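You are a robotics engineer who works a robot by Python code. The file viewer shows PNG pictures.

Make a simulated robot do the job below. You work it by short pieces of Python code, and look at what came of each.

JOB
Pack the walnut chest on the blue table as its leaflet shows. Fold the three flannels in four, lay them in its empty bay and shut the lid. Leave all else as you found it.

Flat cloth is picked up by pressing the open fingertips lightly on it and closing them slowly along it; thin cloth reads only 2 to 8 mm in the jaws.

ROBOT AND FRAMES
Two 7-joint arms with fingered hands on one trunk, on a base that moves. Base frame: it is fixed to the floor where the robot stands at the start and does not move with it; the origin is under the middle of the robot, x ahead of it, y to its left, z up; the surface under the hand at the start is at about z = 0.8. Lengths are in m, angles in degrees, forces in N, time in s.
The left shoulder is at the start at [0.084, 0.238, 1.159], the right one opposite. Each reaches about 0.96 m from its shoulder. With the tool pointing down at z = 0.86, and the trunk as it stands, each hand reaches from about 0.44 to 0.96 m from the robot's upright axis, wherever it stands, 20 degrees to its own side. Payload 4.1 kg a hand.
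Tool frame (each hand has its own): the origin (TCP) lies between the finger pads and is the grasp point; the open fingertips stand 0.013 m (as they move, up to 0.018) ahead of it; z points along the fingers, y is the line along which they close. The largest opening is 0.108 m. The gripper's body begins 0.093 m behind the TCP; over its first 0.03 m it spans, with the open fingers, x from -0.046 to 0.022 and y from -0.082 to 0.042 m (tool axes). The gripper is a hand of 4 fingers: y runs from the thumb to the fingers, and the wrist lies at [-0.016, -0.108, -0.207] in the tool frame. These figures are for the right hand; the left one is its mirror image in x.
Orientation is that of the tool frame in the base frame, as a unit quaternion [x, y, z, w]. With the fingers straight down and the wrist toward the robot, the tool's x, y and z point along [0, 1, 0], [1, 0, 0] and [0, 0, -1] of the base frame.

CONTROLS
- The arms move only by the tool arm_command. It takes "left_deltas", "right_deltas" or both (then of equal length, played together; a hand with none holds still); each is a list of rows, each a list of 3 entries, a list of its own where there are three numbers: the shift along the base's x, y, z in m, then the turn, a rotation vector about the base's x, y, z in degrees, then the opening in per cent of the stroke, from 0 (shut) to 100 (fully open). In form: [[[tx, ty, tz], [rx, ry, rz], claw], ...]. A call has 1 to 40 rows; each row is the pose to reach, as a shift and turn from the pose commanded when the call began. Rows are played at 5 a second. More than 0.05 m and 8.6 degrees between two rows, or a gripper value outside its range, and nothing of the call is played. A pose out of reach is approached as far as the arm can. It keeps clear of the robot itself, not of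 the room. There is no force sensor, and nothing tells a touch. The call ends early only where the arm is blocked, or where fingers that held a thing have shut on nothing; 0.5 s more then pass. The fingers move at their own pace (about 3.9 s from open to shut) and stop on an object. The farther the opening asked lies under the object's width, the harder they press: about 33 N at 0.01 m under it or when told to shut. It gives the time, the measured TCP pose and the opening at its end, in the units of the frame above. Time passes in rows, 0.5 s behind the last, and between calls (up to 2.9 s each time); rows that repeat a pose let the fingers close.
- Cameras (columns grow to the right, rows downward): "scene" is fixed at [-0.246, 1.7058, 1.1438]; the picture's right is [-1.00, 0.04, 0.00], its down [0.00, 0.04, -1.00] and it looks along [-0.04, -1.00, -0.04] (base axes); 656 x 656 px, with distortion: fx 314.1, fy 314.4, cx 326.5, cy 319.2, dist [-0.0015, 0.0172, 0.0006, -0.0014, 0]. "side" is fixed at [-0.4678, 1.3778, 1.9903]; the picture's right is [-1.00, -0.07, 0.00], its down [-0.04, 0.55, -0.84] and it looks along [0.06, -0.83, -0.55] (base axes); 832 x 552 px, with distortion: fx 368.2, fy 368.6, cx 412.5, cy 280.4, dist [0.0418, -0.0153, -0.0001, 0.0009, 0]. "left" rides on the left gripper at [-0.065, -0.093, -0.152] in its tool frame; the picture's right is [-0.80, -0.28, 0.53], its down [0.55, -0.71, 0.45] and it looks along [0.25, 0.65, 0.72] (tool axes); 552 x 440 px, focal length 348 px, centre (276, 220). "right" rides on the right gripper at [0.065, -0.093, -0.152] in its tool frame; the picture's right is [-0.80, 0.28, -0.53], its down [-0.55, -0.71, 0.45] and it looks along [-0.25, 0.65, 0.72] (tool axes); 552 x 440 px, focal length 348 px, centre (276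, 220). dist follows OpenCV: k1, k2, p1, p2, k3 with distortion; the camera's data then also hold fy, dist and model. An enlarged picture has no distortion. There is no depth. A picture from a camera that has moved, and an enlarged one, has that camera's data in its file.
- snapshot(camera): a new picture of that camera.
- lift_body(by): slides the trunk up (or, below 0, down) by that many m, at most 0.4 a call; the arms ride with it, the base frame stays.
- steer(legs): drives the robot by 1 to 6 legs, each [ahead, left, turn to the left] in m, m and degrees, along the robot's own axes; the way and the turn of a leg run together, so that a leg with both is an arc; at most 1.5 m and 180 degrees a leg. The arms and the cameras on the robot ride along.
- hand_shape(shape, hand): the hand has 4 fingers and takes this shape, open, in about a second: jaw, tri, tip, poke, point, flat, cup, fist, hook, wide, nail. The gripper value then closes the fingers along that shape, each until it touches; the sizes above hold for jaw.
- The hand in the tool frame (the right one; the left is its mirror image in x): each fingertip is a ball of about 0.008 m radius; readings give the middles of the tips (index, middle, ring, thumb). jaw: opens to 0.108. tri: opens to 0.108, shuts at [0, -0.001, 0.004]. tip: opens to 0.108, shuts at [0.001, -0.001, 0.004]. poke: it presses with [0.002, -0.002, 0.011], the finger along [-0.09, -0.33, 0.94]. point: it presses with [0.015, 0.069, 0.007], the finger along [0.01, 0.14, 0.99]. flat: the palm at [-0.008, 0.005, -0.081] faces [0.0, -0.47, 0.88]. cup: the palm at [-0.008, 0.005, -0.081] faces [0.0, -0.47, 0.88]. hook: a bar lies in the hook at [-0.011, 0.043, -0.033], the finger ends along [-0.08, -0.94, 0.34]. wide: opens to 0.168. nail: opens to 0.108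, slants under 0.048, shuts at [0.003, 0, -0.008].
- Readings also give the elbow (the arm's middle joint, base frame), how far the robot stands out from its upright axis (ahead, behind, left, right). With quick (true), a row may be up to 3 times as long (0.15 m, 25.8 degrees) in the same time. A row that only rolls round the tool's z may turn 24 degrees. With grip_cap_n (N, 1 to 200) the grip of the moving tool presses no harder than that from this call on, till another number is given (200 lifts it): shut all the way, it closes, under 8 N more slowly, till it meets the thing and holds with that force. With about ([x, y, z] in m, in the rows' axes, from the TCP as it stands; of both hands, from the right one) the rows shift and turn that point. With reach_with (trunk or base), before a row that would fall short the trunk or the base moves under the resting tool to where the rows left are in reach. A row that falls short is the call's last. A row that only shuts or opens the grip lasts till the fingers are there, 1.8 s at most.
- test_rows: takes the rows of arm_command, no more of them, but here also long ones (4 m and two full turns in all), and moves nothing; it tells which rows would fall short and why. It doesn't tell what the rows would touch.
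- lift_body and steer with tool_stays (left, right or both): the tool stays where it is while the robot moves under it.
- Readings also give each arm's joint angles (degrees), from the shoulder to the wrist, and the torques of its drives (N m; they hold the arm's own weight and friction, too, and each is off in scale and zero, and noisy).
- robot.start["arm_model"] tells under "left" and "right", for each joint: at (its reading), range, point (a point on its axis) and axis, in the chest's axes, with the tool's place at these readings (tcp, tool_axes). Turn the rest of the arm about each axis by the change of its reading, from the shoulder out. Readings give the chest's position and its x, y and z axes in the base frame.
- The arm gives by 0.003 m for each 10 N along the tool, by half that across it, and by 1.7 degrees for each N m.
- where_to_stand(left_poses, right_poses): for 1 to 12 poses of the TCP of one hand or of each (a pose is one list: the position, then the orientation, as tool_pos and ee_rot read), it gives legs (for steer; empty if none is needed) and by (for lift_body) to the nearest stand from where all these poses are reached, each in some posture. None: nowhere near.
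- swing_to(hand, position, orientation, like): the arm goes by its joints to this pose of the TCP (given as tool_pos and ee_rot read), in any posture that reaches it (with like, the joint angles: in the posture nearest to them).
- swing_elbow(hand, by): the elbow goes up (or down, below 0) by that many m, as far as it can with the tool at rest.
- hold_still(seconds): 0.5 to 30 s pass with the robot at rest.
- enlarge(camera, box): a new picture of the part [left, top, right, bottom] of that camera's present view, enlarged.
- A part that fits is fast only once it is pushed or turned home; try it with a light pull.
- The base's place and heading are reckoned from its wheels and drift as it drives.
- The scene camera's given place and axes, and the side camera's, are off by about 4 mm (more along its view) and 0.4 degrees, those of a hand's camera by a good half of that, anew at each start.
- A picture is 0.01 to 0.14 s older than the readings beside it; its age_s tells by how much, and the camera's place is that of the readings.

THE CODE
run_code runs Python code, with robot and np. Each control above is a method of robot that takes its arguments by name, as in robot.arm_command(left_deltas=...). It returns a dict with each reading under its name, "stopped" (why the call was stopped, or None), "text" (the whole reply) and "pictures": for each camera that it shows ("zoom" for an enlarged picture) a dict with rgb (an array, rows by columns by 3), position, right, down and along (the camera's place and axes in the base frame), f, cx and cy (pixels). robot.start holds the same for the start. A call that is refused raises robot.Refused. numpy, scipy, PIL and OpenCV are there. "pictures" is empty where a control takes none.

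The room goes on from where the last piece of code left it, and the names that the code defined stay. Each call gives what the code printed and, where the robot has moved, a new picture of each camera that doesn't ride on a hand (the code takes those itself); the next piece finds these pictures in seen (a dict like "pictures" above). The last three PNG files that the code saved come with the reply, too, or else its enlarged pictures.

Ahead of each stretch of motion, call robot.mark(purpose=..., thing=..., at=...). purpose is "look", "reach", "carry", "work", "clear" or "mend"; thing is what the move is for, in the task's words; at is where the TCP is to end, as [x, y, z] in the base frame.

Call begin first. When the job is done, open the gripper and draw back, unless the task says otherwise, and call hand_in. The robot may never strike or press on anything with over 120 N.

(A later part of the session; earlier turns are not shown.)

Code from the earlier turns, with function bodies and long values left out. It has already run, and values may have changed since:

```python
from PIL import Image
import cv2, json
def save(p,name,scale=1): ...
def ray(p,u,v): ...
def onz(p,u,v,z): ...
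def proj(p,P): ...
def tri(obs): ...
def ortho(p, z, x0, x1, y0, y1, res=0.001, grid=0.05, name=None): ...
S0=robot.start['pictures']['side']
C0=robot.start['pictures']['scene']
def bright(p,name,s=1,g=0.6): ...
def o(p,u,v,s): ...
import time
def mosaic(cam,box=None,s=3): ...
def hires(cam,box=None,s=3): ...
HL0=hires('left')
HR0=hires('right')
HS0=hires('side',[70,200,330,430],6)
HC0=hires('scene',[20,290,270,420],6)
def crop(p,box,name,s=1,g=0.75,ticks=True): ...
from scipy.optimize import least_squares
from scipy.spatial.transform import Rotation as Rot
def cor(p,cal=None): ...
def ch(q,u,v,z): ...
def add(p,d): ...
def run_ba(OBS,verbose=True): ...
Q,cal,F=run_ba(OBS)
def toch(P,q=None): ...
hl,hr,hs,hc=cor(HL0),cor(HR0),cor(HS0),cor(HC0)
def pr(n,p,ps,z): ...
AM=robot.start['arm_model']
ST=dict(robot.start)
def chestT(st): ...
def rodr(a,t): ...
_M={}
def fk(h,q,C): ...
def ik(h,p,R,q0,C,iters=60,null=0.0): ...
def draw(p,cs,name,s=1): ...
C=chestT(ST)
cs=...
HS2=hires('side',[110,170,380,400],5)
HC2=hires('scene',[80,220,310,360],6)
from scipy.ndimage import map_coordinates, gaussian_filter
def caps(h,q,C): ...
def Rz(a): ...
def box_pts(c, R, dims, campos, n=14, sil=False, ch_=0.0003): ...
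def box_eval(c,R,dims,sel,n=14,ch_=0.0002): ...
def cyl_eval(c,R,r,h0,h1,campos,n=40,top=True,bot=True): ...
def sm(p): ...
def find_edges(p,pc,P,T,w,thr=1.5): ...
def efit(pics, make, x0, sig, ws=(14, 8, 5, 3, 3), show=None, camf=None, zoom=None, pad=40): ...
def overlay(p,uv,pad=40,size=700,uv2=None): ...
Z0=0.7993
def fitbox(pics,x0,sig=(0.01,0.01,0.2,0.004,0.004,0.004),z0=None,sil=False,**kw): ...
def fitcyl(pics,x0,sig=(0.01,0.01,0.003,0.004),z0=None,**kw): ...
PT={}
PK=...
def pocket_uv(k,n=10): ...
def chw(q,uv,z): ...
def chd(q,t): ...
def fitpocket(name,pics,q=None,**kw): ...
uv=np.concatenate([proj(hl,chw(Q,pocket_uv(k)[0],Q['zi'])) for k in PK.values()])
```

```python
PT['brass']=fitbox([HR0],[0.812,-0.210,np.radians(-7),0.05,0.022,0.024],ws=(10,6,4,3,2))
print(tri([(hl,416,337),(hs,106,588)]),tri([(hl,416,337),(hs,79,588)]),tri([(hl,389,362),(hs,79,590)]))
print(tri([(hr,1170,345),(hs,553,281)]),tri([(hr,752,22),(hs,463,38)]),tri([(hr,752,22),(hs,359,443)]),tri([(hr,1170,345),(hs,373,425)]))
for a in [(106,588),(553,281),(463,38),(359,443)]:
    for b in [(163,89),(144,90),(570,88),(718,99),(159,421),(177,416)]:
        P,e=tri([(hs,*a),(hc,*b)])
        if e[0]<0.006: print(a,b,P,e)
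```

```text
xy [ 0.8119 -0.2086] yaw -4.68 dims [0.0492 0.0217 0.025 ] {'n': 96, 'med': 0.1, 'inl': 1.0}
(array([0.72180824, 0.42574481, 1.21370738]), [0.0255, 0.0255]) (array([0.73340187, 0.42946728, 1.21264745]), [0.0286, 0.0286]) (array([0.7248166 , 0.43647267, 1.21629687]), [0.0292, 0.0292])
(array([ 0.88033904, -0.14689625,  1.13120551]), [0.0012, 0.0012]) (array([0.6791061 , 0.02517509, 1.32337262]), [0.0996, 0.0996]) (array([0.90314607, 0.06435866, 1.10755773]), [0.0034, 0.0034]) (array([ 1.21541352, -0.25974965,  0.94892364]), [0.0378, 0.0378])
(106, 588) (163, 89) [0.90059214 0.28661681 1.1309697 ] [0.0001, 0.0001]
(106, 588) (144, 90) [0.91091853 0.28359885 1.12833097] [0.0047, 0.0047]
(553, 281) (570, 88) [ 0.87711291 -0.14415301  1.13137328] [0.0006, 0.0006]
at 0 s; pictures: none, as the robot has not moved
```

```python
def ori(yaw,pitch=0,roll=0):
    # tool y at azimuth yaw, fingers down; pitch>0: wrist lower/back; roll: about the pinch line (world sense, right-handed about tool y)
    a=np.radians(yaw); y=np.array([np.cos(a),np.sin(a),0]); z=np.array([0,0,-1.]); x=np.cross(y,z)
    R=np.stack([x,y,z],1)
    return rodr(y,np.radians(roll))@rodr(x,-np.radians(pitch))@R
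def obb(c,R,hs): return (np.array(c,float),np.array(R,float),np.array(hs,float))
LIDANG=[105.3]
def lid_obb(ang,q=None):
    q=q or Q; R0=Rz(q['yaw']); H=ch(q,0.1225,0,q['zr']+0.002); a=np.radians(ang)
    d=R0@np.array([-np.cos(a),0,np.sin(a)]); n=R0@np.array([np.sin(a),0,np.cos(a)]); R=np.stack([d,R0[:,1],np.cross(d,R0[:,1])],1)
    return obb(H+d*0.124+n*0.0045,R,[0.12,0.23,0.005]),obb(H+d*0.255+n*0.005,R,[0.012,0.035,0.006])
OFF=np.zeros(3)
def env():
    q=Q; R=Rz(q['yaw']); E={}; h=(q['zr']-q['z0'])/2; zc=q['z0']+h; t=q['t']/2
    E['back']=obb(ch(q,q['a']-t,0,zc),R,[t,q['b'],h]);E['front']=obb(ch(q,-q['a']+t,0,zc),R,[t,q['b'],h])
    E['leftw']=obb(ch(q,0,q['b']-t,zc),R,[q['a'],t,h]);E['rightw']=obb(ch(q,0,-q['b']+t,zc),R,[q['a'],t,h])
    E['div']=obb(ch(q,0,q['dv'],0.83),R,[q['a'],0.003,q['zd']-0.83])
    E['lid'],E['tab']=lid_obb(LIDANG[0])
    E['wall']=obb(np.array([0.9845,0,1.0])+OFF,Rz(-0.05),[0.1,2,1]); E['table']=obb(np.array([0.52,-0.09,0.78])+OFF,Rz(-0.047),[0.36,0.62,0.0193])
    E['shelf']=obb(np.array([0.77,0,1.71])+OFF,Rz(-0.05),[0.14,2,0.03])
    a=np.array([0.5742,-0.2376,0.801]);b=np.array([0.5489,-0.6594,0.801]);c=np.array([0.7237,-0.246,1.064])
    e1=(b-a);L1=np.linalg.norm(e1);e1/=L1;e2=c-a;e2-=e1*(e2@e1);L2=np.linalg.norm(e2);e2/=L2
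    E['leaf']=obb(a+e1*L1/2+e2*L2/2+OFF,np.stack([e1,e2,np.cross(e1,e2)],1),[L1/2,L2/2,0.003])
    E['prop']=obb(np.array([0.70,-0.45,0.88])+OFF,Rz(-0.06),[0.05,0.12,0.08])
    E['tray']=obb(np.array([0.38,0.75,0.81])+OFF,np.eye(3),[0.17,0.21,0.025])
    return E
def dist_caps(cs,E):
    out=[]
    for k,(a,b,r) in cs.items():
        P=a+np.linspace(0,1,7)[:,None]*(b-a)
        for n,(c,R,hs) in E.items():
            d=np.abs((P-c)@R)-hs; dd=np.linalg.norm(np.maximum(d,0),axis=1)+np.minimum(d.max(1),0)
            out.append((dd.min()-r,k,n))
    return out
def capdist(c1,c2):
    best=(9,'','')
    for k,(a,b,r) in c1.items():
        P=a+np.linspace(0,1,6)[:,None]*(b-a)
        for k2,(a2,b2,r2) in c2.items():
            P2=a2+np.linspace(0,1,6)[:,None]*(b2-a2); d=np.linalg.norm(P[:,None]-P2[None],axis=-1).min()-r-r2
            if d<best[0]: best=(d,k,k2)
    return best
def fcaps(h,p,R,op):
    sx=1 if h=='right' else -1; T=lambda x,y,z:p+R@np.array([sx*x,y,z]); w=op/2+0.008
    return dict(fi=(T(0.009,w,0.004),T(0.012,max(w,0.05),-0.04),0.009),fm=(T(-0.01,w,0.004),T(-0.008,min(0.069,w+0.027),-0.04),0.009),fr=(T(-0.028,w,0),T(-0.03,min(0.062,w+0.02),-0.04),0.009),th=(T(-0.003,-w,0.002),T(-0.008,-0.046,-0.06),0.01))
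CMD={h:[np.array(ST[h+'_tool_pos'],float),Rot.from_quat(ST[h+'_ee_rot']).as_matrix(),100.] for h in('left','right')}
def path(h,wps,v=0.04,w=7.5,blend=0.05,start=None,ease=True):
    # wps: list of (pos,R,claw[,speed]); None keeps the previous; corners are rounded by blend
    p0,R0,c0=start or CMD[h]; Ps=[p0];Rs=[R0];Cs=[c0];Vs=[]
    for wp in wps:
        Ps.append(Ps[-1] if wp[0] is None else np.array(wp[0],float));Rs.append(Rs[-1] if wp[1] is None else wp[1]);Cs.append(Cs[-1] if wp[2] is None else wp[2]);Vs.append(wp[3] if len(wp)>3 else v)
    rv=[Rot.from_matrix(Rs[i+1]@Rs[i].T).as_rotvec() for i in range(len(wps))]
    T=[max(np.linalg.norm(Ps[i+1]-Ps[i])/Vs[i],np.degrees(np.linalg.norm(rv[i]))/w,0.3) for i in range(len(wps))]
    tt=np.r_[0,np.cumsum(T)]
    def at(t):
        t=min(max(t,0),tt[-1]); i=min(np.searchsorted(tt,t,side='right')-1,len(T)-1); s=(t-tt[i])/T[i]
        return Ps[i]+s*(Ps[i+1]-Ps[i]),Rot.from_rotvec(rv[i]*s).as_matrix()@Rs[i],Cs[i]+s*(Cs[i+1]-Cs[i])
    hw=1.0 if ease else 0.0; n=int(np.ceil(tt[-1]+2*hw-1e-6)); out=[]
    for k in range(1,n+1):
        t=-hw+k*(tt[-1]+2*hw)/n; S=[at(t+d) for d in np.linspace(-hw,hw,9)]
        out.append((np.mean([s[0] for s in S],0),Rot.from_matrix(np.array([s[1] for s in S])).mean().as_matrix(),float(np.mean([s[2] for s in S]))))
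    return out
def rows_of(h,seq,base=None):
    p0,R0,_=base or CMD[h]
    return [[(p-p0).round(5).tolist(),np.degrees(Rot.from_matrix(R@R0.T).as_rotvec()).round(3).tolist(),round(float(np.clip(c,0,100)),2)] for p,R,c in seq]
def sim(h,seq,q=None,C=None,null=0.05,verbose=True,skip=()):
    C=C or chestT(ST); q=np.radians(ST[h+'_joint angles']) if q is None else q; E={k:v for k,v in env().items() if k not in skip}; worst={}; emax=0; qs=[]
    for i,(p,R,c) in enumerate(seq):
        q,e=ik(h,p,R,q,C,iters=15,null=null); emax=max(emax,e); qs.append(q)
        cs=caps(h,q,C); cs.update(fcaps(h,p,R,c*0.00108))
        for d,k,n in dist_caps(cs,E):
            if d<worst.get(n,(9,))[0]: worst[n]=(round(d,3),k,i)
    if verbose: print(h,len(seq),'rows ikerr',round(emax,4),'q',np.degrees(q).round(0),'elbow',fk(h,q,C)[2][3].round(2),{k:(float(v[0]),v[1],v[2]) for k,v in worst.items() if v[0]<0.04})
    return qs
def test(**kw):
    r=robot.test_rows(**{h+'_deltas':rows_of(h,s) for h,s in kw.items()}); print(r['text']); return r
b=PT['black']; yb=np.degrees(b[2])-90
sL=path('left',[([b[0],b[1],0.93],ori(yb),70),([b[0],b[1],0.82],None,None)])
qs=sim('left',sL); test(left=sL)
```

```text
left 25 rows ikerr 0.0355 q [ 98. -18. -99.  74.  55. -70. 109.] elbow [ 0.38 -0.02  1.14] {'table': (0.008, 'fm', 24)}
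left hand would fall short: row 6, 7, 8, 9, 21, 22, 23, 24, 25 (row 6: joint 4, 6 at its end (1 is at the shoulder); short by 0.011 m and 0.0 degrees; no clear posture reaches the last pose from here; it does with the base -0.071 m ahead and -0.071 to the left; it does with the tool turned by [-14.0, 4.0, 0.0] degrees about the base axes; with reach_with the robot looks for a place from which the rows are in reach)
left fingertips at the last pose, as now bent (base frame): [[0.504, -0.415, 0.817], [0.511, -0.397, 0.817], [0.516, -0.38, 0.821], [0.393, -0.363, 0.819]]
at 0 s; pictures: scene, side
```

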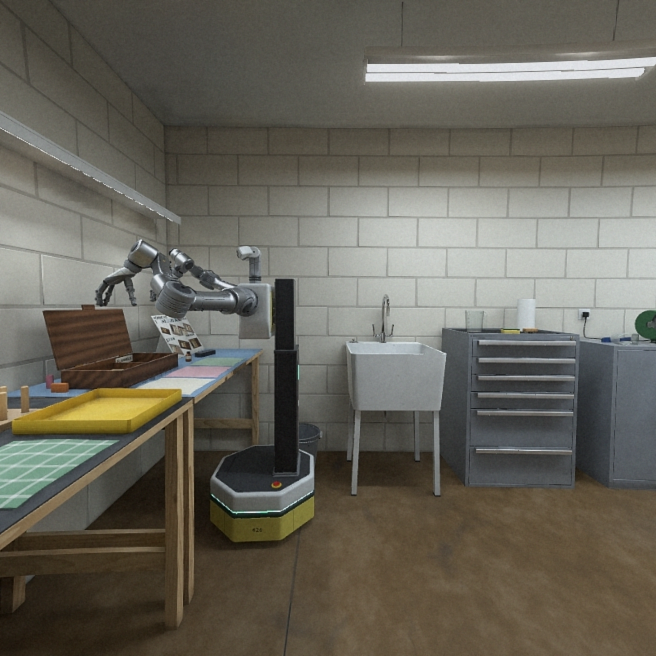

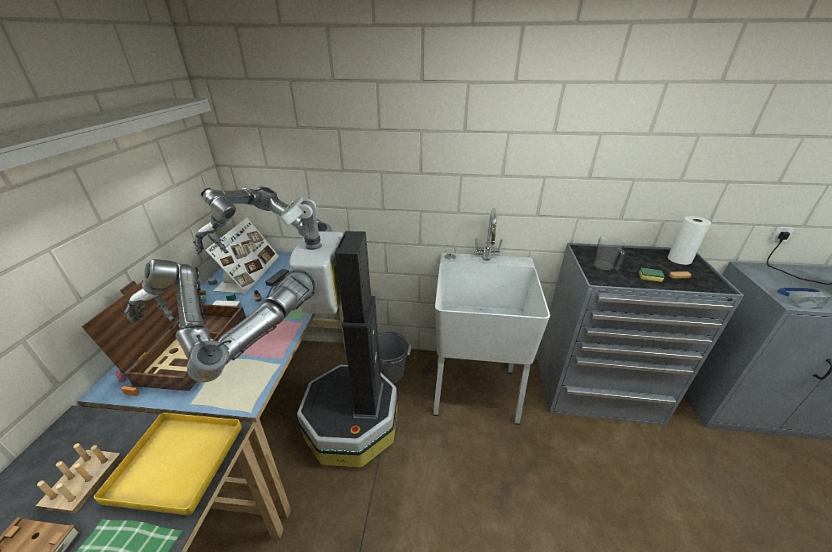

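```python
C0_=chestT(ST)
def Cat(x,y,hd=0,dz=0):
    R=Rz(np.radians(hd)); return R@C0_[0],np.array([x,y,dz])+R@(C0_[1]-np.array([-0.0035,-0.0017,0]))
rng=np.random.default_rng(0)
def torso(C):
    R,t=C; return {'torso':obb(t+R@np.array([0.0,0,-0.05]),R,[0.10,0.15,0.13]),'head':obb(t+R@np.array([0.03,0,0.2]),R,[0.08,0.08,0.13])}
def margin(h,q):
    lim=_M[h][5]; return np.degrees(np.minimum(q-lim[:,0],lim[:,1]-q).min())
def best_post(h,p,R,C,seeds,op=0.04,skip=()):
    E={k:v for k,v in env().items() if k not in skip}; E.update(torso(C)); out=[]
    for s in seeds:
        q,e=ik(h,np.array(p),R,np.radians(s),C,iters=50,null=0.1)
        if e>0.002: continue
        cs=caps(h,q,C); d=min(x for x in dist_caps(cs,E) if not(x[1]=='upper' and x[2] in('torso','head')))
        out.append((round(margin(h,q)),round(d[0],3),d[1:],np.degrees(q).round(0)))
    return out
seedsL=[[60,40,-50,90,70,-70,70],[39,81,-3,131,79,-96,52],[90,20,-90,70,90,-70,110],[60,40,-70,80,60,-40,20]]
pw=lambda n,z:list(chw(Q,PK[n][:2],z)[0])
TL=dict(blackP=([0.45,-0.387,0.822],ori(-17.5)),blackD=(pw('black',0.835),ori(-92.7,-9)),whiteP=([0.615,-0.11,0.82],ori(-90)),tealP=([0.628,-0.181,0.822],ori(18.85)),
 redD=(pw('red',0.835),ori(-92.7,-9,-15)),redP=([0.81,0.07,0.822],ori(-90,0,-10)),brassP=([0.812,-0.209,0.818],ori(-94.7,0,-15)),greyP=([0.803,-0.319,0.82],ori(-106.6,0,-20)),pinkP=([0.797,0.397,0.84],ori(-90)),orP=([0.712,0.46,0.825],ori(-95.7)))
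print(ori(-90,0,-15)[:,2],ori(-90,-9)[:,2])
for base in [(0,-0.2,0),(0.05,-0.2,0),(0.12,-0.2,0),(0.12,-0.3,0),(0.05,-0.1,-25),(0.12,0,0),(0.1,0.0,-20)]:
    C=Cat(*base); s=''
    for n,(p,R) in TL.items():
        o_=best_post('left',p,R,C,seedsL)
        s+=' %s:%s'%(n,'-' if not o_ else '%d/%.3f'%max(o_,key=lambda a:min(a[0]/400,a[1]))[:2])
    print(base,s)
```

```text
[-2.58819045e-01 -1.58480958e-17 -9.65925826e-01] [-9.57884834e-18  1.56434465e-01 -9.87688341e-01]
(0, -0.2, 0)  blackP:29/0.092 blackD:34/0.067 whiteP:43/0.062 tealP:21/0.037 redD:- redP:- brassP:- greyP:- pinkP:- orP:-
(0.05, -0.2, 0)  blackP:23/0.092 blackD:29/0.067 whiteP:32/0.062 tealP:18/0.037 redD:- redP:- brassP:- greyP:- pinkP:- orP:-
(0.12, -0.2, 0)  blackP:18/0.058 blackD:35/0.067 whiteP:18/0.062 tealP:15/0.037 redD:15/-0.029 redP:29/-0.029 brassP:37/-0.058 greyP:- pinkP:- orP:-
(0.12, -0.3, 0)  blackP:4/0.040 blackD:32/0.067 whiteP:19/0.062 tealP:8/0.037 redD:- redP:22/-0.041 brassP:30/-0.058 greyP:- pinkP:- orP:-
(0.05, -0.1, -25)  blackP:23/0.092 blackD:27/0.067 whiteP:16/0.062 tealP:16/0.037 redD:24/-0.027 redP:39/-0.030 brassP:42/-0.059 greyP:- pinkP:12/-0.027 orP:16/-0.005
(0.12, 0, 0)  blackP:- blackD:24/0.067 whiteP:31/0.062 tealP:16/0.037 redD:27/-0.027 redP:46/-0.037 brassP:- greyP:- pinkP:26/-0.017 orP:28/-0.005
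(0.1, 0.0, -20)  blackP:20/0.092 blackD:22/0.067 whiteP:18/0.062 tealP:19/0.037 redD:34/-0.027 redP:46/-0.037 brassP:46/-0.060 greyP:- pinkP:27/-0.017 orP:36/-0.005
at 0 s; pictures: none, as the robot has not moved
```

```python
TL.update(redD=(pw('red',0.835),ori(-92.7,-9,15)),redP=([0.81,0.07,0.822],ori(-90,0,12)),brassP=([0.812,-0.209,0.818],ori(-94.7,0,18)),greyP=([0.803,-0.319,0.82],ori(-106.6,0,22)),pinkP=([0.797,0.397,0.84],ori(-90,15,0)))
for base in [(0,-0.2,0),(0.08,-0.2,0),(0.12,-0.2,0),(0.12,-0.3,0),(0.05,-0.1,-25),(0.08,-0.12,-15),(0.08,-0.15,-25),(0.1,-0.05,-20)]:
    C=Cat(*base); s=''
    for n,(p,R) in TL.items():
        o_=best_post('left',p,R,C,seedsL,skip=('lid','tab') if n=='redP' else ())
        if o_: bb=max(o_,key=lambda a:min(a[0]/400,a[1]))
        s+=' %s:%s'%(n,'-' if not o_ else '%d/%.3f%s'%(bb[0],bb[1],'' if bb[1]>0.015 else bb[2]))
    print(base,s)
```

```text
(0, -0.2, 0)  blackP:29/0.092 blackD:34/0.067 whiteP:43/0.062 tealP:21/0.037 redD:33/0.024 redP:39/0.045 brassP:41/0.009('wrist', 'lid') greyP:- pinkP:- orP:-
(0.08, -0.2, 0)  blackP:21/0.092 blackD:31/0.067 whiteP:26/0.062 tealP:16/0.037 redD:39/0.024 redP:48/0.045 brassP:53/0.012('wrist', 'lid') greyP:41/-0.030('wrist', 'leaf') pinkP:- orP:-
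(0.12, -0.2, 0)  blackP:18/0.058 blackD:35/0.067 whiteP:18/0.062 tealP:15/0.037 redD:43/0.024 redP:51/0.045 brassP:47/0.014('wrist', 'lid') greyP:48/-0.020('wrist', 'leaf') pinkP:- orP:-
(0.12, -0.3, 0)  blackP:4/0.040 blackD:32/0.067 whiteP:19/0.062 tealP:8/0.037 redD:31/0.024 redP:44/0.045 brassP:48/0.012('wrist', 'lid') greyP:13/-0.016('palm1', 'prop') pinkP:- orP:-
(0.05, -0.1, -25)  blackP:23/0.092 blackD:27/0.067 whiteP:16/0.062 tealP:16/0.037 redD:10/0.024 redP:48/0.045 brassP:50/0.015('wrist', 'lid') greyP:61/-0.016('palm1', 'prop') pinkP:- orP:16/-0.005('palm2', 'lid')
(0.08, -0.12, -15)  blackP:24/0.092 blackD:27/0.067 whiteP:16/0.062 tealP:18/0.037 redD:39/0.024 redP:48/0.045 brassP:51/0.015('wrist', 'lid') greyP:54/-0.016('palm1', 'prop') pinkP:- orP:16/-0.005('palm2', 'lid')
(0.08, -0.15, -25)  blackP:13/0.092 blackD:23/0.067 whiteP:9/0.062 tealP:7/0.037 redD:31/0.024 redP:44/0.045 brassP:40/0.016 greyP:48/-0.016('palm1', 'prop') pinkP:- orP:6/-0.005('palm2', 'lid')
(0.1, -0.05, -20)  blackP:25/0.092 blackD:27/0.067 whiteP:15/0.062 tealP:17/0.037 redD:26/0.024 redP:38/0.045 brassP:49/0.016 greyP:54/-0.016('palm1', 'prop') pinkP:18/0.004('palm1', 'lid') orP:29/-0.005('palm2', 'lid')
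at 0 s; pictures: none, as the robot has not moved
```

```python
TL['greyP']=([0.803,-0.319,0.82],ori(-106.6,10,15)); TL['orP']=([0.712,0.46,0.825],ori(-95.7,15,10)); TL['bottleP']=([0.48,-0.183,0.85],ori(-45))
pose=lambda p,R:list(map(float,p))+Rot.from_matrix(R).as_quat().tolist()
r=robot.where_to_stand(left_poses=[pose(*v) for v in TL.values()]); print(r['text'])
t0=time.time()
for base in [(0.1,-0.05,-20,0),(0.1,-0.05,-20,-0.05),(0.1,-0.05,-20,0.05),(0.05,0.0,-30,0),(0.08,0.02,-25,0),(0.14,-0.05,-10,0),(0.12,0.0,-20,0),(0.02,0.02,-40,0)]:
    C=Cat(*base); s=''
    for n,(p,R) in TL.items():
        o_=best_post('left',p,R,C,seedsL[:3],skip=('lid','tab','prop') if n=='redP' else ('prop',))
        if o_: bb=max(o_,key=lambda a:min(a[0]/400,a[1]))
        s+=' %s:%s'%(n,'-' if not o_ else '%d/%.3f%s'%(bb[0],bb[1],'' if bb[1]>0.01 else bb[2]))
    print(base,s)
print(time.time()-t0)
```

```text
legs: [[0.15, 0.0, 0.0], [0.0, 0.0, -15.0]]
by: -0.1
(0.1, -0.05, -20, 0)  blackP:25/0.092 blackD:27/0.067 whiteP:15/0.062 tealP:17/0.037 redD:26/0.024 redP:38/0.045 brassP:49/0.016 greyP:52/0.010('wrist', 'wall') pinkP:18/0.004('palm1', 'lid') orP:20/0.025 bottleP:-
(0.1, -0.05, -20, -0.05)  blackP:27/0.092 blackD:25/0.067 whiteP:11/0.058 tealP:16/0.037 redD:23/0.024 redP:35/0.045 brassP:46/0.016 greyP:58/0.008('fore0', 'lid') pinkP:17/0.004('palm1', 'lid') orP:18/0.025 bottleP:-
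(0.1, -0.05, -20, 0.05)  blackP:24/0.092 blackD:29/0.067 whiteP:20/0.062 tealP:16/0.037 redD:35/0.024 redP:41/0.045 brassP:53/0.016 greyP:49/0.011 pinkP:18/0.004('palm1', 'lid') orP:20/0.025 bottleP:3/0.059
(0.05, 0.0, -30, 0)  blackP:28/0.092 blackD:27/0.067 whiteP:19/0.062 tealP:19/0.037 redD:17/0.024 redP:42/0.045 brassP:55/0.016 greyP:56/0.011 pinkP:19/0.004('palm1', 'lid') orP:23/0.025 bottleP:2/0.052
(0.08, 0.02, -25, 0)  blackP:25/0.092 blackD:22/0.067 whiteP:19/0.062 tealP:20/0.037 redD:28/0.024 redP:38/0.045 brassP:56/0.016 greyP:48/0.011 pinkP:26/0.004('palm1', 'lid') orP:28/0.025 bottleP:5/0.073
(0.14, -0.05, -10, 0)  blackP:13/0.076 blackD:23/0.067 whiteP:16/0.062 tealP:18/0.037 redD:28/0.024 redP:36/0.045 brassP:51/0.016 greyP:40/0.010('wrist', 'wall') pinkP:21/0.004('palm1', 'lid') orP:22/0.025 bottleP:-
(0.12, 0.0, -20, 0)  blackP:18/0.092 blackD:18/0.067 whiteP:16/0.062 tealP:17/0.037 redD:24/0.024 redP:33/0.045 brassP:51/0.016 greyP:45/0.008('fore0', 'lid') pinkP:27/0.004('palm1', 'lid') orP:28/0.025 bottleP:3/0.050
(0.02, 0.02, -40, 0)  blackP:27/0.092 blackD:24/0.067 whiteP:18/0.062 tealP:20/0.037 redD:18/0.024 redP:44/0.045 brassP:54/0.016 greyP:65/0.011 pinkP:17/0.004('palm1', 'lid') orP:15/0.025 bottleP:-
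3.343414306640625
at 0 s; pictures: scene, side
```

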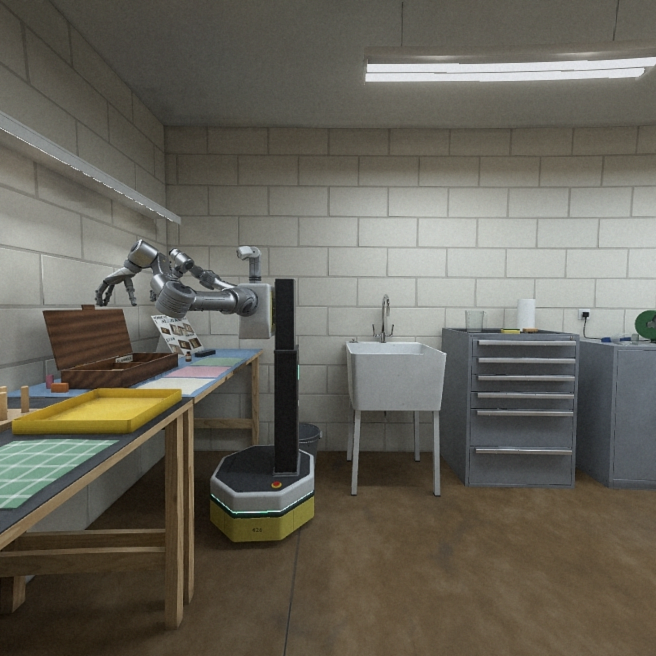

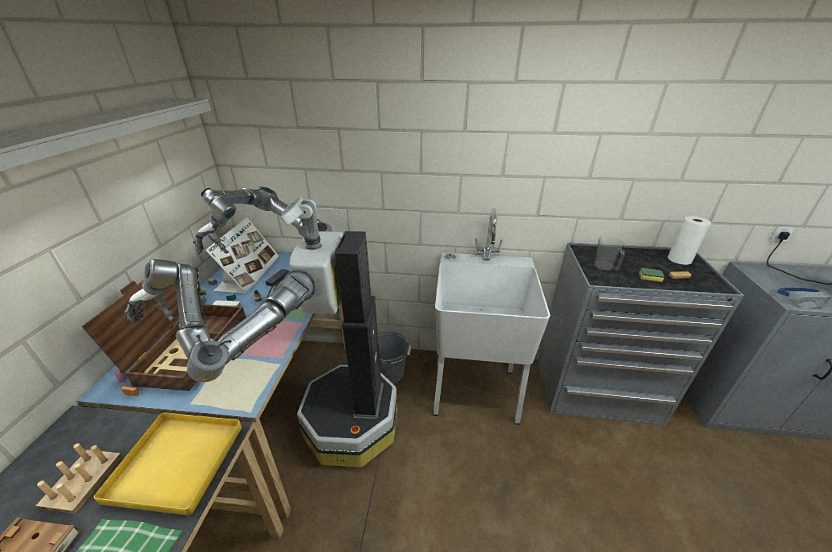

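```python
def pad(a,n): return a+[a[-1]]*(n-len(a))
def both(sL,sR):
    n=max(len(sL),len(sR)); return pad(sL,n),pad(sR,n)
def cross(qL,qR,C=None):
    C=C or chestT(ST); return min((capdist(caps('left',a,C),caps('right',b,C))+(i,) for i,(a,b) in enumerate(zip(qL,qR))))
BASE1=(0.07,0.0,-22)
d=Rz(np.radians(22))@(np.array([b[0],b[1],0])-[0.07,0,0]); print(d)
sL=path('left',[([0.575,0.18,1.03],ori(-8),90),([d[0],d[1],0.95],ori(yb+22,-6),68)])
sR=path('right',[([0.50,-0.52,1.14],ori(0),100)],v=0.04)
sL,sR=both(sL,sR)
qL=sim('left',sL);qR=sim('right',sR);print(cross(qL,qR)); r=test(left=sL,right=sR)
```

```text
[ 0.49750361 -0.21644183  0.        ]
left 19 rows ikerr 0.0 q [104.  10. -88. 104.  70. -87. 123.] elbow [0.45 0.12 1.24] {}
right 19 rows ikerr 0.0243 q [  92.  115.  -83.  100.  -75.   62. -171.] elbow [ 0.07 -0.6   1.29] {}
(np.float64(0.17235974765411374), 'wrist', 'upper', 18)
every row is in reach
left fingertips at the last pose, as now bent (base frame): [[0.557, -0.222, 0.941], [0.556, -0.203, 0.941], [0.555, -0.185, 0.945], [0.435, -0.215, 0.956]]
right fingertips at the last pose, as now bent (base frame): [[0.56, -0.512, 1.137], [0.561, -0.531, 1.137], [0.561, -0.549, 1.141], [0.438, -0.528, 1.139]]
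at 0 s; pictures: scene, side
```

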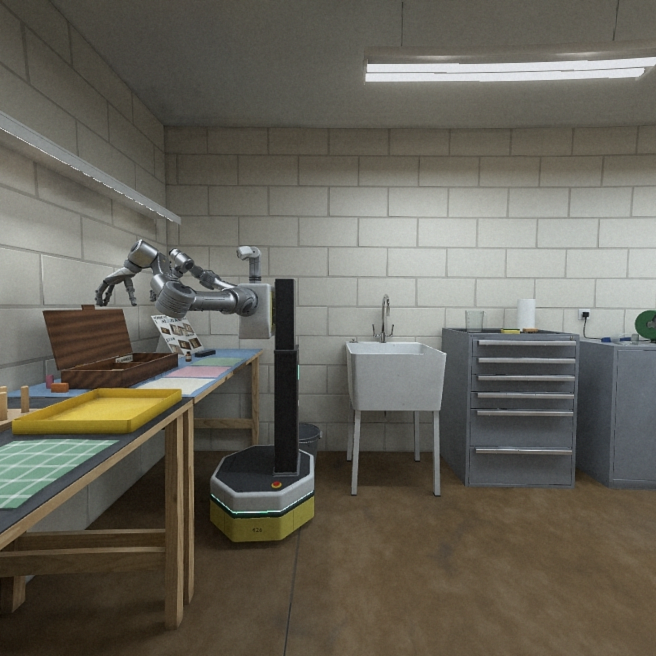

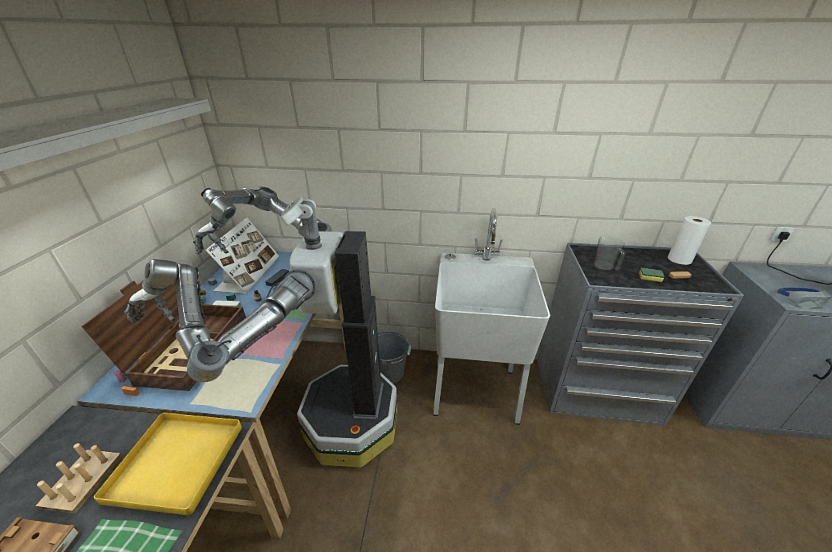

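```python
S0['cam']='side';C0['cam']='scene'
for uv in [(340,452),(420,452),(215,452)]: print(onz(cor(C0),*uv,0).round(3))
print(onz(cor(S0),420,351,0).round(3),onz(cor(S0),330,340,0).round(3))
_env0=env
def env():
    E=_env0(); E['sidewall']=obb(np.array([0.3,-0.815,1.0])+OFF,Rz(-0.047),[2,0.1,1])
    E['prop']=obb(np.array([0.68,-0.45,0.88])+OFF,Rz(-0.06),[0.06,0.115,0.08]); return E
w=np.array([0.61,-0.45,1.25]); dR=Rz(np.radians(22))@(w-[0.07,0,0]); print(dR)
sL=path('left',[([0.575,0.18,1.03],ori(-8),90),([d[0],d[1],0.95],ori(yb+22,-6),68)])
sR=path('right',[(dR,ori(50,10),100)],v=0.03,w=5)
sL,sR=both(sL,sR)
qL=sim('left',sL);qR=sim('right',sR);print(cross(qL,qR))
C1=Cat(*BASE1)
for h,q in(('left',qL[-1]),('right',qR[-1])): print(sorted(dist_caps(caps(h,q,C1),env()))[:2])
def fromq(h,q,C,c): p,R,_,_=fk(h,q,C); return [p,R,c]
s2=path('left',[([b[0],b[1],0.825],ori(yb,-6),None),([b[0],b[1],0.92],None,None),([0.5,0,0.95],ori(-55,-6),None),(pw('black',0.94),ori(-92.7,-6),None),(pw('black',0.835),None,None)],start=fromq('left',qL[-1],C1,60))
q2=sim('left',s2,qL[-1],C1); print(cross(q2,[qR[-1]]*len(q2),C1))
```

```text
[-0.473 -0.673  0.   ]
[-1.097 -0.655  0.   ]
[ 0.49  -0.705  0.   ]
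[-0.38  -0.673  0.   ] [ 0.335 -0.749  0.   ]
[ 0.66925225 -0.21494517  1.25      ]
left 19 rows ikerr 0.0 q [104.  10. -88. 104.  70. -87. 123.] elbow [0.45 0.12 1.24] {}
right 19 rows ikerr 0.1592 q [  78.   56.  -23.   72.  -89.   89. -171.] elbow [ 0.4  -0.46  1.2 ] {}
(np.float64(0.08559566762103551), 'cam', 'elbow', 18)
[(np.float64(0.1316229044462035), 'palm2', 'prop'), (np.float64(0.14105031696670953), 'palm1', 'prop')]
[(np.float64(0.05532576629591066), 'fore1', 'sidewall'), (np.float64(0.058822971383991667), 'fore0', 'sidewall')]
left 30 rows ikerr 0.283 q [  80.  114. -113.  117.  133.  -44.  -84.] elbow [0.37 0.53 1.28] {'leftw': (-0.005, 'th', 29), 'table': (0.018, 'fi', 29)}
(np.float64(0.0896834085280655), 'cam', 'elbow', 0)
at 0 s; pictures: none, as the robot has not moved
```

```python
np.set_printoptions(suppress=True,linewidth=160)
for q,s in list(zip(q2,s2))[::2]: print(np.degrees(q).round(0),s[0].round(2),fk('left',q,C1)[2][3].round(2),round(np.linalg.norm(fk('left',q,C1)[0]-s[0]),3))
for q,s in list(zip(qR,sR))[::2]: print(np.degrees(q).round(0),s[0].round(2))
```

```text
[104.   9. -90. 104.  69. -85. 124.] [ 0.45 -0.39  0.94] [ 0.54 -0.06  1.24] 0.0
[100.   6. -96. 102.  64. -82. 127.] [ 0.45 -0.39  0.87] [ 0.54 -0.07  1.2 ] 0.0
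[ 98.   5. -97. 101.  62. -82. 127.] [ 0.45 -0.39  0.86] [ 0.54 -0.07  1.19] 0.0
[103.  11. -93. 109.  66. -83. 126.] [ 0.45 -0.37  0.92] [ 0.55 -0.04  1.24] 0.0
[102.  22. -95. 124.  61. -81. 124.] [ 0.46 -0.29  0.93] [0.59 0.02 1.25] 0.0
[100.  35. -97. 138.  55. -79. 119.] [ 0.47 -0.22  0.93] [0.61 0.1  1.26] 0.0
[ 97.  49. -99. 143.  48. -75. 110.] [ 0.48 -0.14  0.94] [0.62 0.2  1.26] 0.048
[  95.   68. -105.  143.   42.  -66.   95.] [ 0.49 -0.06  0.95] [0.59 0.33 1.28] 0.129
[  98.   91. -113.  143.   43.  -52.   72.] [0.5  0.02 0.95] [0.5  0.45 1.29] 0.178
[ 100.  108. -118.  143.   59.  -42.   39.] [0.52 0.09 0.95] [0.41 0.51 1.28] 0.161
[ 100.  118. -115.  143.   85.  -40.    3.] [0.54 0.17 0.95] [0.35 0.54 1.27] 0.093
[  98.  123. -110.  143.  109.  -46.  -31.] [0.56 0.25 0.94] [0.32 0.55 1.27] 0.0
[  95.  125. -108.  130.  124.  -55.  -58.] [0.58 0.32 0.94] [0.3  0.55 1.27] 0.0
[  92.  122. -111.  120.  129.  -57.  -75.] [0.59 0.37 0.91] [0.32 0.55 1.27] 0.0
[  83.  116. -114.  117.  132.  -46.  -82.] [0.59 0.37 0.85] [0.36 0.54 1.28] 0.0
[ 100.   53.  -60.  105. -103.   95. -110.] [ 0.56 -0.06  1.16]
[ 101.   60.  -62.  103.  -99.   85. -121.] [ 0.58 -0.09  1.18]
[  99.   65.  -62.  100.  -94.   77. -137.] [ 0.6  -0.12  1.19]
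[  95.   68.  -60.   95.  -87.   71. -155.] [ 0.62 -0.15  1.21]
[  90.   68.  -53.   88.  -81.   71. -171.] [ 0.64 -0.17  1.23]
[  81.   62.  -35.   78.  -83.   81. -171.] [ 0.66 -0.2   1.24]
[  79.   57.  -26.   72.  -86.   87. -171.] [ 0.67 -0.21  1.25]
[  78.   56.  -24.   72.  -88.   89. -171.] [ 0.67 -0.21  1.25]
[  78.   56.  -23.   72.  -89.   89. -171.] [ 0.67 -0.21  1.25]
[  78.   56.  -23.   72.  -89.   89. -171.] [ 0.67 -0.21  1.25]
at 0 s; pictures: none, as the robot has not moved
```

```python
for hd in(-20,-25,-30):
    C1=Cat(-0.0035,-0.0017,hd); print('---',hd)
    qL0=np.radians(ST['left_joint angles']);qR0=np.radians(ST['right_joint angles'])
    stL=fromq('left',qL0,C1,100);stR=fromq('right',qR0,C1,100); print(stL[0].round(3),stR[0].round(3),[sorted(dist_caps({**caps(h,q,C1),**fcaps(h,s[0],s[1],0.108)},env()))[0] for h,q,s in(('left',qL0,stL),('right',qR0,stR))])
    sL=path('left',[([0.60,-0.08,1.03],ori(-30),90),([b[0],b[1],0.93],ori(yb,-6),68)],start=stL)
    sR=path('right',[([0.55,-0.50,1.27],ori(-20,15),100)],start=stR,v=0.035)
    sL,sR=both(sL,sR)
    qL=sim('left',sL,qL0,C1);qR=sim('right',sR,qR0,C1);print(cross(qL,qR,C1))
    s2=path('left',[([b[0],b[1],0.825],ori(yb,-6),None),([b[0],b[1],0.90],None,None),([0.54,-0.15,0.935],ori(-50,-6),None),([0.59,0.1,0.94],ori(-85,-6),None),(pw('black',0.93),ori(-92.7,-6),None),(pw('black',0.835),None,None)],start=sL[-1])
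    q2=sim('left',s2,qL[-1],C1); print(cross(q2,[qR[-1]]*len(q2),C1),min(margin('left',q) for q in qL),min(margin('left',q) for q in q2))
```

```text
--- -20
[0.627 0.18  1.143] [ 0.5   -0.249  1.164] [(np.float64(0.09210949700321992), 'fr', 'tab'), (np.float64(0.12529037267882), 'elbow', 'sidewall')]
left 19 rows ikerr 0.0 q [ 97.  10. -87.  97.  64. -85. 112.] elbow [ 0.49 -0.03  1.2 ] {}
right 19 rows ikerr 0.0 q [ 108.   77.  -76.   87.  -97.   68. -142.] elbow [ 0.1  -0.58  1.35] {}
(np.float64(0.186955902567414), 'wrist', 'cam', 16)
left 29 rows ikerr 0.0 q [ 62. 103. -90. 103. 137. -50. -85.] elbow [0.34 0.52 1.25] {'leftw': (-0.01, 'th', 27), 'table': (0.018, 'fi', 28)}
(np.float64(0.20163588811309185), 'wrist', 'cam', 0) 7.817242437437596 10.465011147648704
--- -25
[0.64  0.124 1.143] [ 0.477 -0.292  1.164] [(np.float64(0.07726524662321191), 'fr', 'lid'), (np.float64(0.10381889496952548), 'elbow', 'sidewall')]
left 17 rows ikerr 0.0 q [ 96.  16. -87. 102.  63. -87. 115.] elbow [ 0.51 -0.03  1.2 ] {}
right 17 rows ikerr 0.0 q [ 108.   70.  -75.   84.  -96.   67. -143.] elbow [ 0.1  -0.58  1.35] {}
(np.float64(0.1868957093802351), 'wrist', 'cam', 14)
left 29 rows ikerr 0.0 q [  68.  109. -101.  103.  142.  -48.  -90.] elbow [0.35 0.5  1.27] {'leftw': (-0.01, 'th', 27), 'table': (0.018, 'fi', 28)}
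(np.float64(0.20180592738190706), 'wrist', 'cam', 0) 6.912327354122773 6.838969254932756
--- -30
[0.649 0.068 1.143] [ 0.45  -0.333  1.164] [(np.float64(0.06706318898508826), 'fr', 'lid'), (np.float64(0.08635316258969114), 'elbow', 'sidewall')]
left 16 rows ikerr 0.0 q [ 94.  22. -88. 106.  63. -89. 119.] elbow [ 0.52 -0.04  1.2 ] {}
right 16 rows ikerr 0.0 q [ 109.   63.  -75.   79.  -96.   65. -144.] elbow [ 0.09 -0.57  1.35] {}
(np.float64(0.18698366348533257), 'wrist', 'cam', 13)
left 29 rows ikerr 0.0 q [  75.  115. -112.  103.  144.  -48.  -94.] elbow [0.36 0.49 1.28] {'leftw': (-0.01, 'th', 27), 'table': (0.018, 'fi', 28)}
(np.float64(0.20200557337358122), 'wrist', 'cam', 0) 5.005794177042883 3.4854325598022444
at 0 s; pictures: none, as the robot has not moved
```

```python
def upd(r):
    for k,v in r.items():
        if k not in('pictures',): ST[k]=v
def meas(h): return np.array(ST[h+'_tool_pos'],float),Rot.from_quat(ST[h+'_ee_rot']).as_matrix()
def sync(hs=('left','right')):
    for h in hs: CMD[h][0],CMD[h][1]=meas(h)
def brief(h):
    p,R=meas(h); e=Rot.from_matrix(R@CMD[h][1].T).as_rotvec()
    print(h,'t',ST['time'],'pos',p,'err mm',((p-CMD[h][0])*1000).round(1),'deg',np.degrees(e).round(2),'open',ST[h+'_opening'],'q',np.array(ST[h+'_joint angles']).round(0),'elb',ST[h+'_elbow'],'trunk',round(ST['chest position'][2],3))
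def go(left=None,right=None,quiet=False,**kw):
    S={h:s for h,s in(('left',left),('right',right)) if s}
    n=max(len(s) for s in S.values()); S={h:pad(list(s),n) for h,s in S.items()}
    for i in range(0,n,40):
        r=robot.arm_command(**{h+'_deltas':rows_of(h,s[i:i+40]) for h,s in S.items()},**kw); upd(r)
        for h,s in S.items(): CMD[h]=list(s[min(i+40,n)-1])
        first=r['text'].split('\n')
        extra=[l for l in first if not any(l.startswith(k) for k in('time','left_','right_','trunk','robot x','stands','chest'))]
        if extra: print('MSG',extra)
        if r['stopped']:
            print('STOPPED',r['stopped']); [brief(h) for h in S]; sync(tuple(S)); return r
    if not quiet:
        for h in S: brief(h)
    return r
robot.mark(purpose='reach',thing='black stone',at=[float(b[0]),float(b[1]),0.825])
r=robot.steer(legs=[[0,0,-19]]); upd(r); print(r['text']); sync()
sL=path('left',[([0.61,-0.08,1.03],ori(-28),90),([b[0],b[1],0.93],ori(yb,-6),68)])
sR=path('right',[([0.55,-0.48,1.27],ori(-20,15),100)],v=0.03)
sL,sR=both(sL,sR)
qL=sim('left',sL);qR=sim('right',sR);print(cross(qL,qR)); r=test(left=sL,right=sR)
```

```text
time: 1.6
left_tool_pos: [0.6288, 0.1904, 1.1397]
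left_ee_rot: [0.816, 0.579, -0.001, 0.001]
left_opening: 0.1075
left_shape: jaw
left_fingertips: [[-0.009, 0.0613, 0.0042], [0.0101, 0.0619, 0.004], [0.0283, 0.0619, 0.0], [0.007, -0.0604, 0.0018]]
left_joint angles: [39.3, 81.6, -3.0, 131.0, 79.6, -96.2, 51.7]
left_joint torques: [12.2, 12.23, 8.03, -3.92, -1.21, 0.55, 0.05]
left_elbow: [0.399, 0.496, 1.156]
right_tool_pos: [0.5082, -0.2402, 1.1619]
right_ee_rot: [0.815, 0.579, -0.002, 0.0]
right_opening: 0.1078
right_shape: jaw
right_fingertips: [[0.0097, 0.0609, 0.0042], [-0.0097, 0.0622, 0.003], [-0.0281, 0.0617, 0.0], [-0.0065, -0.0602, 0.0022]]
right_joint angles: [97.7, 51.5, -55.4, 105.4, -104.3, 99.0, -108.3]
right_joint torques: [13.2, 8.92, 7.08, -1.88, -0.01, 0.12, -0.12]
right_elbow: [0.262, -0.514, 1.294]
trunk travel left (down, up): [-0.66, 0.28]
robot x, y, heading: [0.0007, 0.0016, -19.2]
stands out: [0.64, 0.29, 0.68, 0.47]
chest position: [0.0046, 0.0007, 1.1535]
chest axes: [[0.9443, -0.3291, -0.0035], [0.3291, 0.9443, -0.0019], [0.004, 0.0006, 1.0]]
left 19 rows ikerr 0.0 q [ 98.   9. -87.  95.  64. -85. 111.] elbow [ 0.48 -0.02  1.2 ] {}
right 19 rows ikerr 0.0 q [ 109.   78.  -77.   90.  -97.   69. -139.] elbow [ 0.11 -0.58  1.35] {}
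(np.float64(0.17985841235355965), 'wrist', 'cam', 15)
every row is in reach
left fingertips at the last pose, as now bent (base frame): [[0.503, -0.415, 0.921], [0.51, -0.397, 0.921], [0.516, -0.38, 0.925], [0.393, -0.364, 0.936]]
right fingertips at the last pose, as now bent (base frame): [[0.608, -0.494, 1.283], [0.602, -0.512, 1.283], [0.595, -0.528, 1.287], [0.491, -0.468, 1.253]]
at 2 s; pictures: scene, side
```

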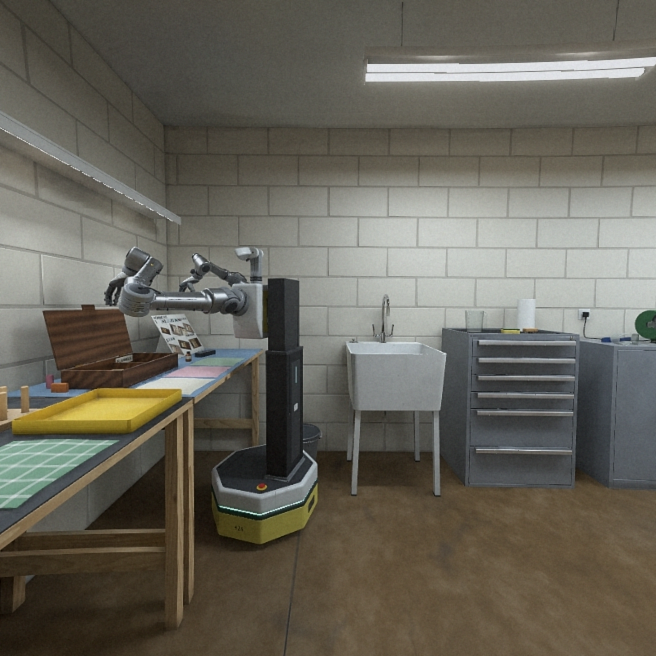

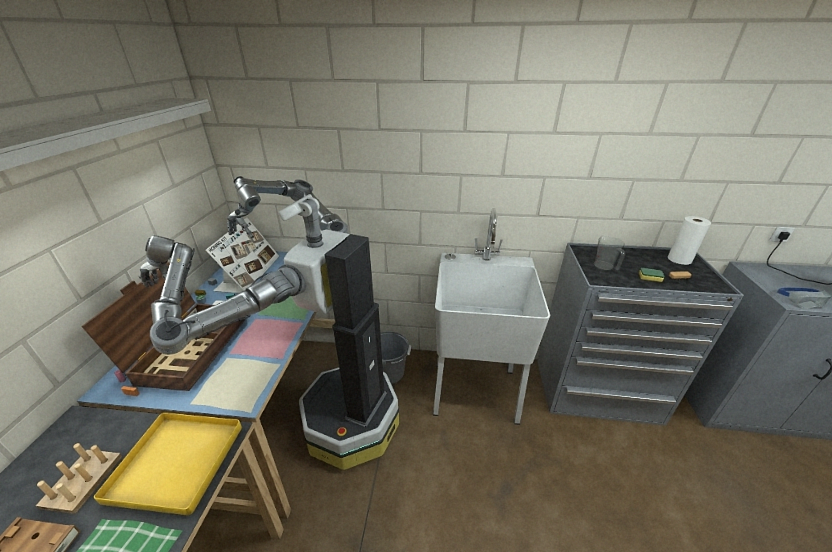

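```python
def shot(h,s=3,box=None):
    p=hires(h,box,s); p['tool']=meas(h); p['open']=ST[h+'_opening']; p['tips']=np.array(ST[h+'_fingertips']); return p
HL1=shot('left'); HR1=shot('right')
r=go(sL,sR)
HL2=shot('left')
def small(ps,name,sc=0.45,g=0.75):
    Image.fromarray(np.concatenate([cv2.resize(((p['rgb']/255.)**g*255).astype(np.uint8),None,fx=sc,fy=sc,interpolation=cv2.INTER_AREA) for p in ps],1)).save(name)
small([HL1,HL2],'a.png')
```

```text
MSG ["left joints allow a turn about the tool's z of: [150.0, -50.0]", "right joints allow a turn about the tool's z of: [140.0, -20.0]"]
left t 6.6 pos [ 0.4488 -0.3889  0.9314] err mm [-1.4 -1.9  1.4] deg [-0.04 -0.17  0.09] open 0.0721 q [ 89.   7. -78.  96.  56. -95. 107.] elb [0.483, -0.021, 1.145] trunk 1.154
right t 6.6 pos [ 0.548  -0.4821  1.2704] err mm [-2.  -2.1  0.4] deg [ 0.24 -0.14 -0.08] open 0.1078 q [  92.   74.  -49.   91. -107.   82. -141.] elb [0.136, -0.593, 1.295] trunk 1.154
at 7 s; pictures: scene, side, a.png
```

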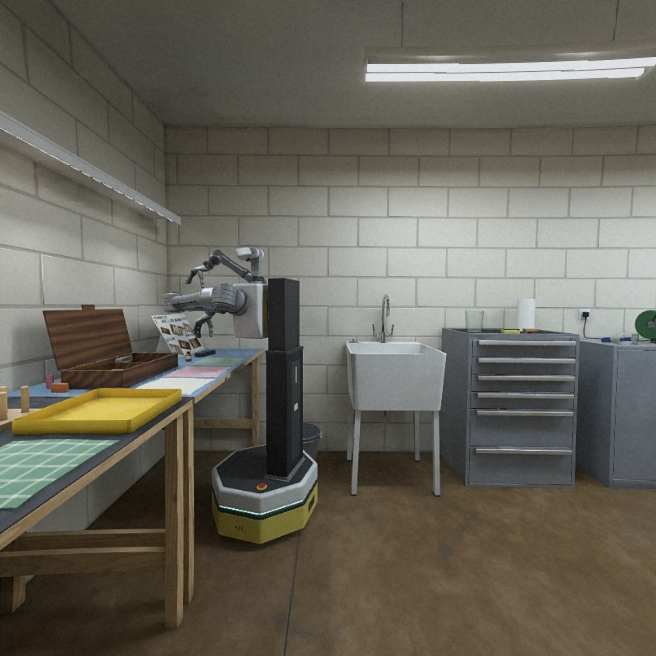

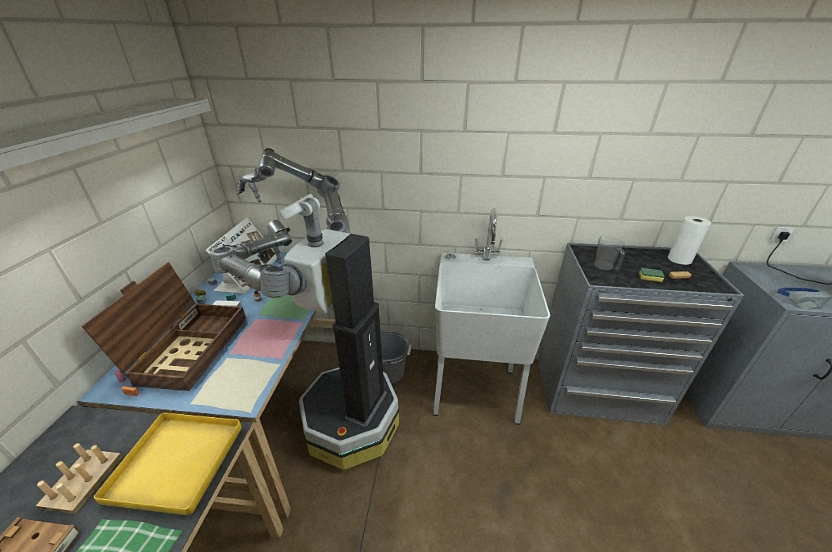

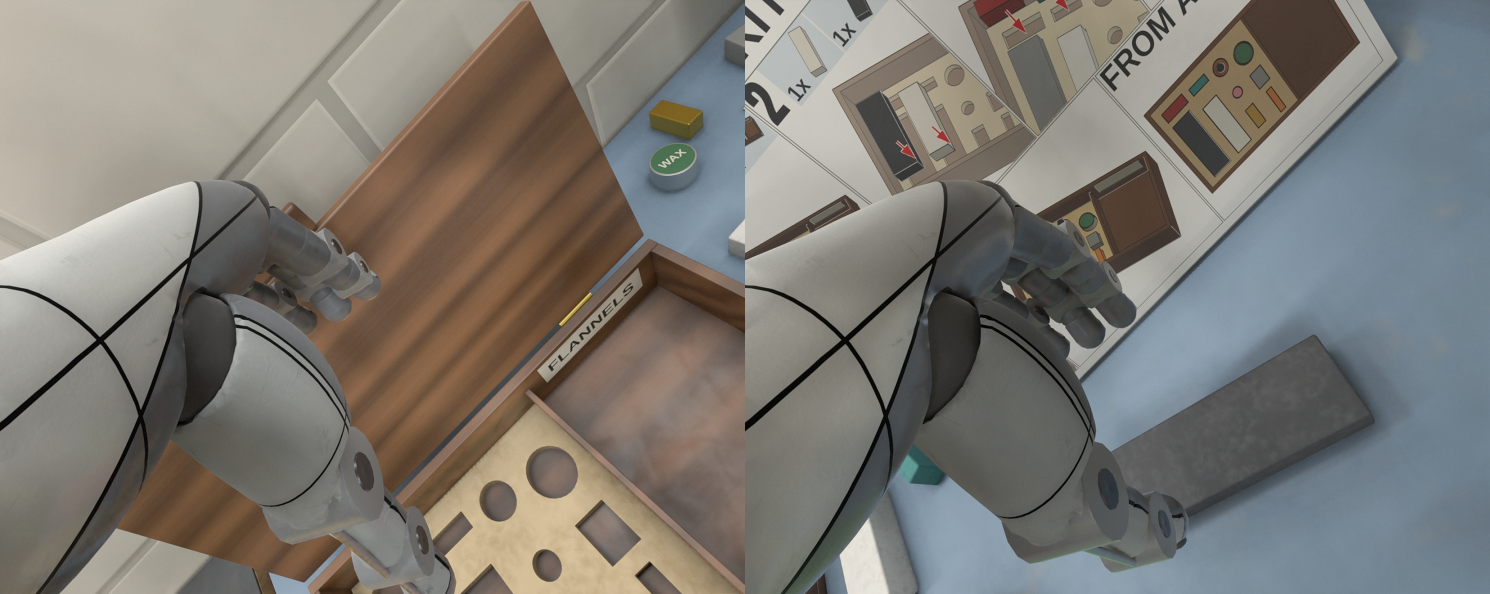

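```python
def addmask(p):
    Hh,W=p['rgb'].shape[:2]; m=np.zeros((Hh,W),np.uint8); h=p['cam']; pc=cor(p); tp,R=p['tool']; sx=1 if h=='right' else -1
    poly=np.array([(0,565),(430,390),(560,392),(612,455),(600,600),(640,690),(760,830),(790,950),(600,1140),(385,990),(310,1110),(110,1320),(0,1320)],float)
    if h=='right': poly=np.c_[1656-poly[:,0]+20,poly[:,1]-40]
    s=p['f']/(347.9*3); poly=(poly-[828,660])*s+[p['cx'],p['cy']]
    cv2.fillPoly(m,[poly.astype(np.int32)],1)
    tips=p['tips']; chains=[]
    for i,kn in enumerate([(0.012,0.033,-0.082),(-0.008,0.036,-0.087),(-0.03,0.03,-0.08)]):
        kn=np.array(kn)*[sx,1,1]; mid=(kn+tips[i])/2+[0,[0.008,0.02,0.015][i],0]; chains+=[(tips[i],mid,0.0105),(mid,kn,0.012)]
    kn=np.array([-0.012*sx,-0.04,-0.10]); mid=tips[3]*0.42+kn*0.58+[0,-0.004,0]; chains+=[(tips[3],mid,0.012),(mid,kn,0.017)]
    for a,b_,r in chains:
        for t in np.linspace(0,1,12):
            c=tp+R@(a+(b_-a)*t); uv=proj(pc,c)[0]; dd=np.linalg.norm(c-pc['position'])
            cv2.circle(m,(int(uv[0]),int(uv[1])),int(r*p['f']/dd*1.1),1,-1)
    p['_mask']=m>0; return p
for p,h in((HL0,'left'),(HR0,'right')):
    p['tool']=(np.array(robot.start[h+'_tool_pos']),Rot.from_quat(robot.start[h+'_ee_rot']).as_matrix()); p['tips']=np.array(robot.start[h+'_fingertips'])
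for p in(HL0,HR0,HL1,HR1,HL2): addmask(p)
_shot=shot
def shot(h,s=3,box=None): return addmask(_shot(h,s,box))
def chest_edges(q,names):
    P=[];T=[]
    for n in names:
        a,t=pocket_uv(PK[n]); P.append(chw(q,a,q['zi']));T.append(chd(q,t))
    return np.concatenate(P),np.concatenate(T)
def fitchest(pics,names,sig=(0.005,0.005,0.02,0.0003),ws=(14,8,5,3,2),q0=None,**kw):
    q0=q0 or Q
    def qq(y): q=dict(q0); q.update(cx=y[0],cy=y[1],yaw=y[2],zi=y[3]); return q
    x,info,D=efit(pics,lambda x,pc,i:(lambda y:chest_edges(qq(y),names)),[q0['cx'],q0['cy'],q0['yaw'],q0['zi']],sig,ws=ws,**kw)
    print('chest',x[:2].round(4),np.degrees(x[2]).round(2),'zi',x[3].round(4),info); return qq(x)
q1=fitchest([HL1],['bottle','wax','pink','grey','teal','white','brass'],sig=(0.005,0.005,0.02,0.003),show='a.png')
print(Q['cx'],Q['cy'],np.degrees(Q['yaw']))
xb=fitbox([HL2],[b[0],b[1],b[2],0.15,0.05,0.028],sig=(0.01,0.01,0.1,0.0001,0.001,0.002),ws=(25,14,8,5,3),show='b.png')
HS3=hires('side',[110,280,320,425],6); crop(HS3,[0,0,1260,870],'c.png')
```

```text
chest [0.6053 0.198 ] -2.67 zi 0.818 {'n': 156, 'med': 0.07, 'inl': 1.0}
0.6055139058126483 0.19813751085067885 -2.687162240818881
xy [ 0.4483 -0.3881] yaw 72.33 dims [0.15   0.05   0.0272] {'n': 53, 'med': 0.1, 'inl': 0.95}
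at 7 s; pictures: a.png, b.png, c.png
```

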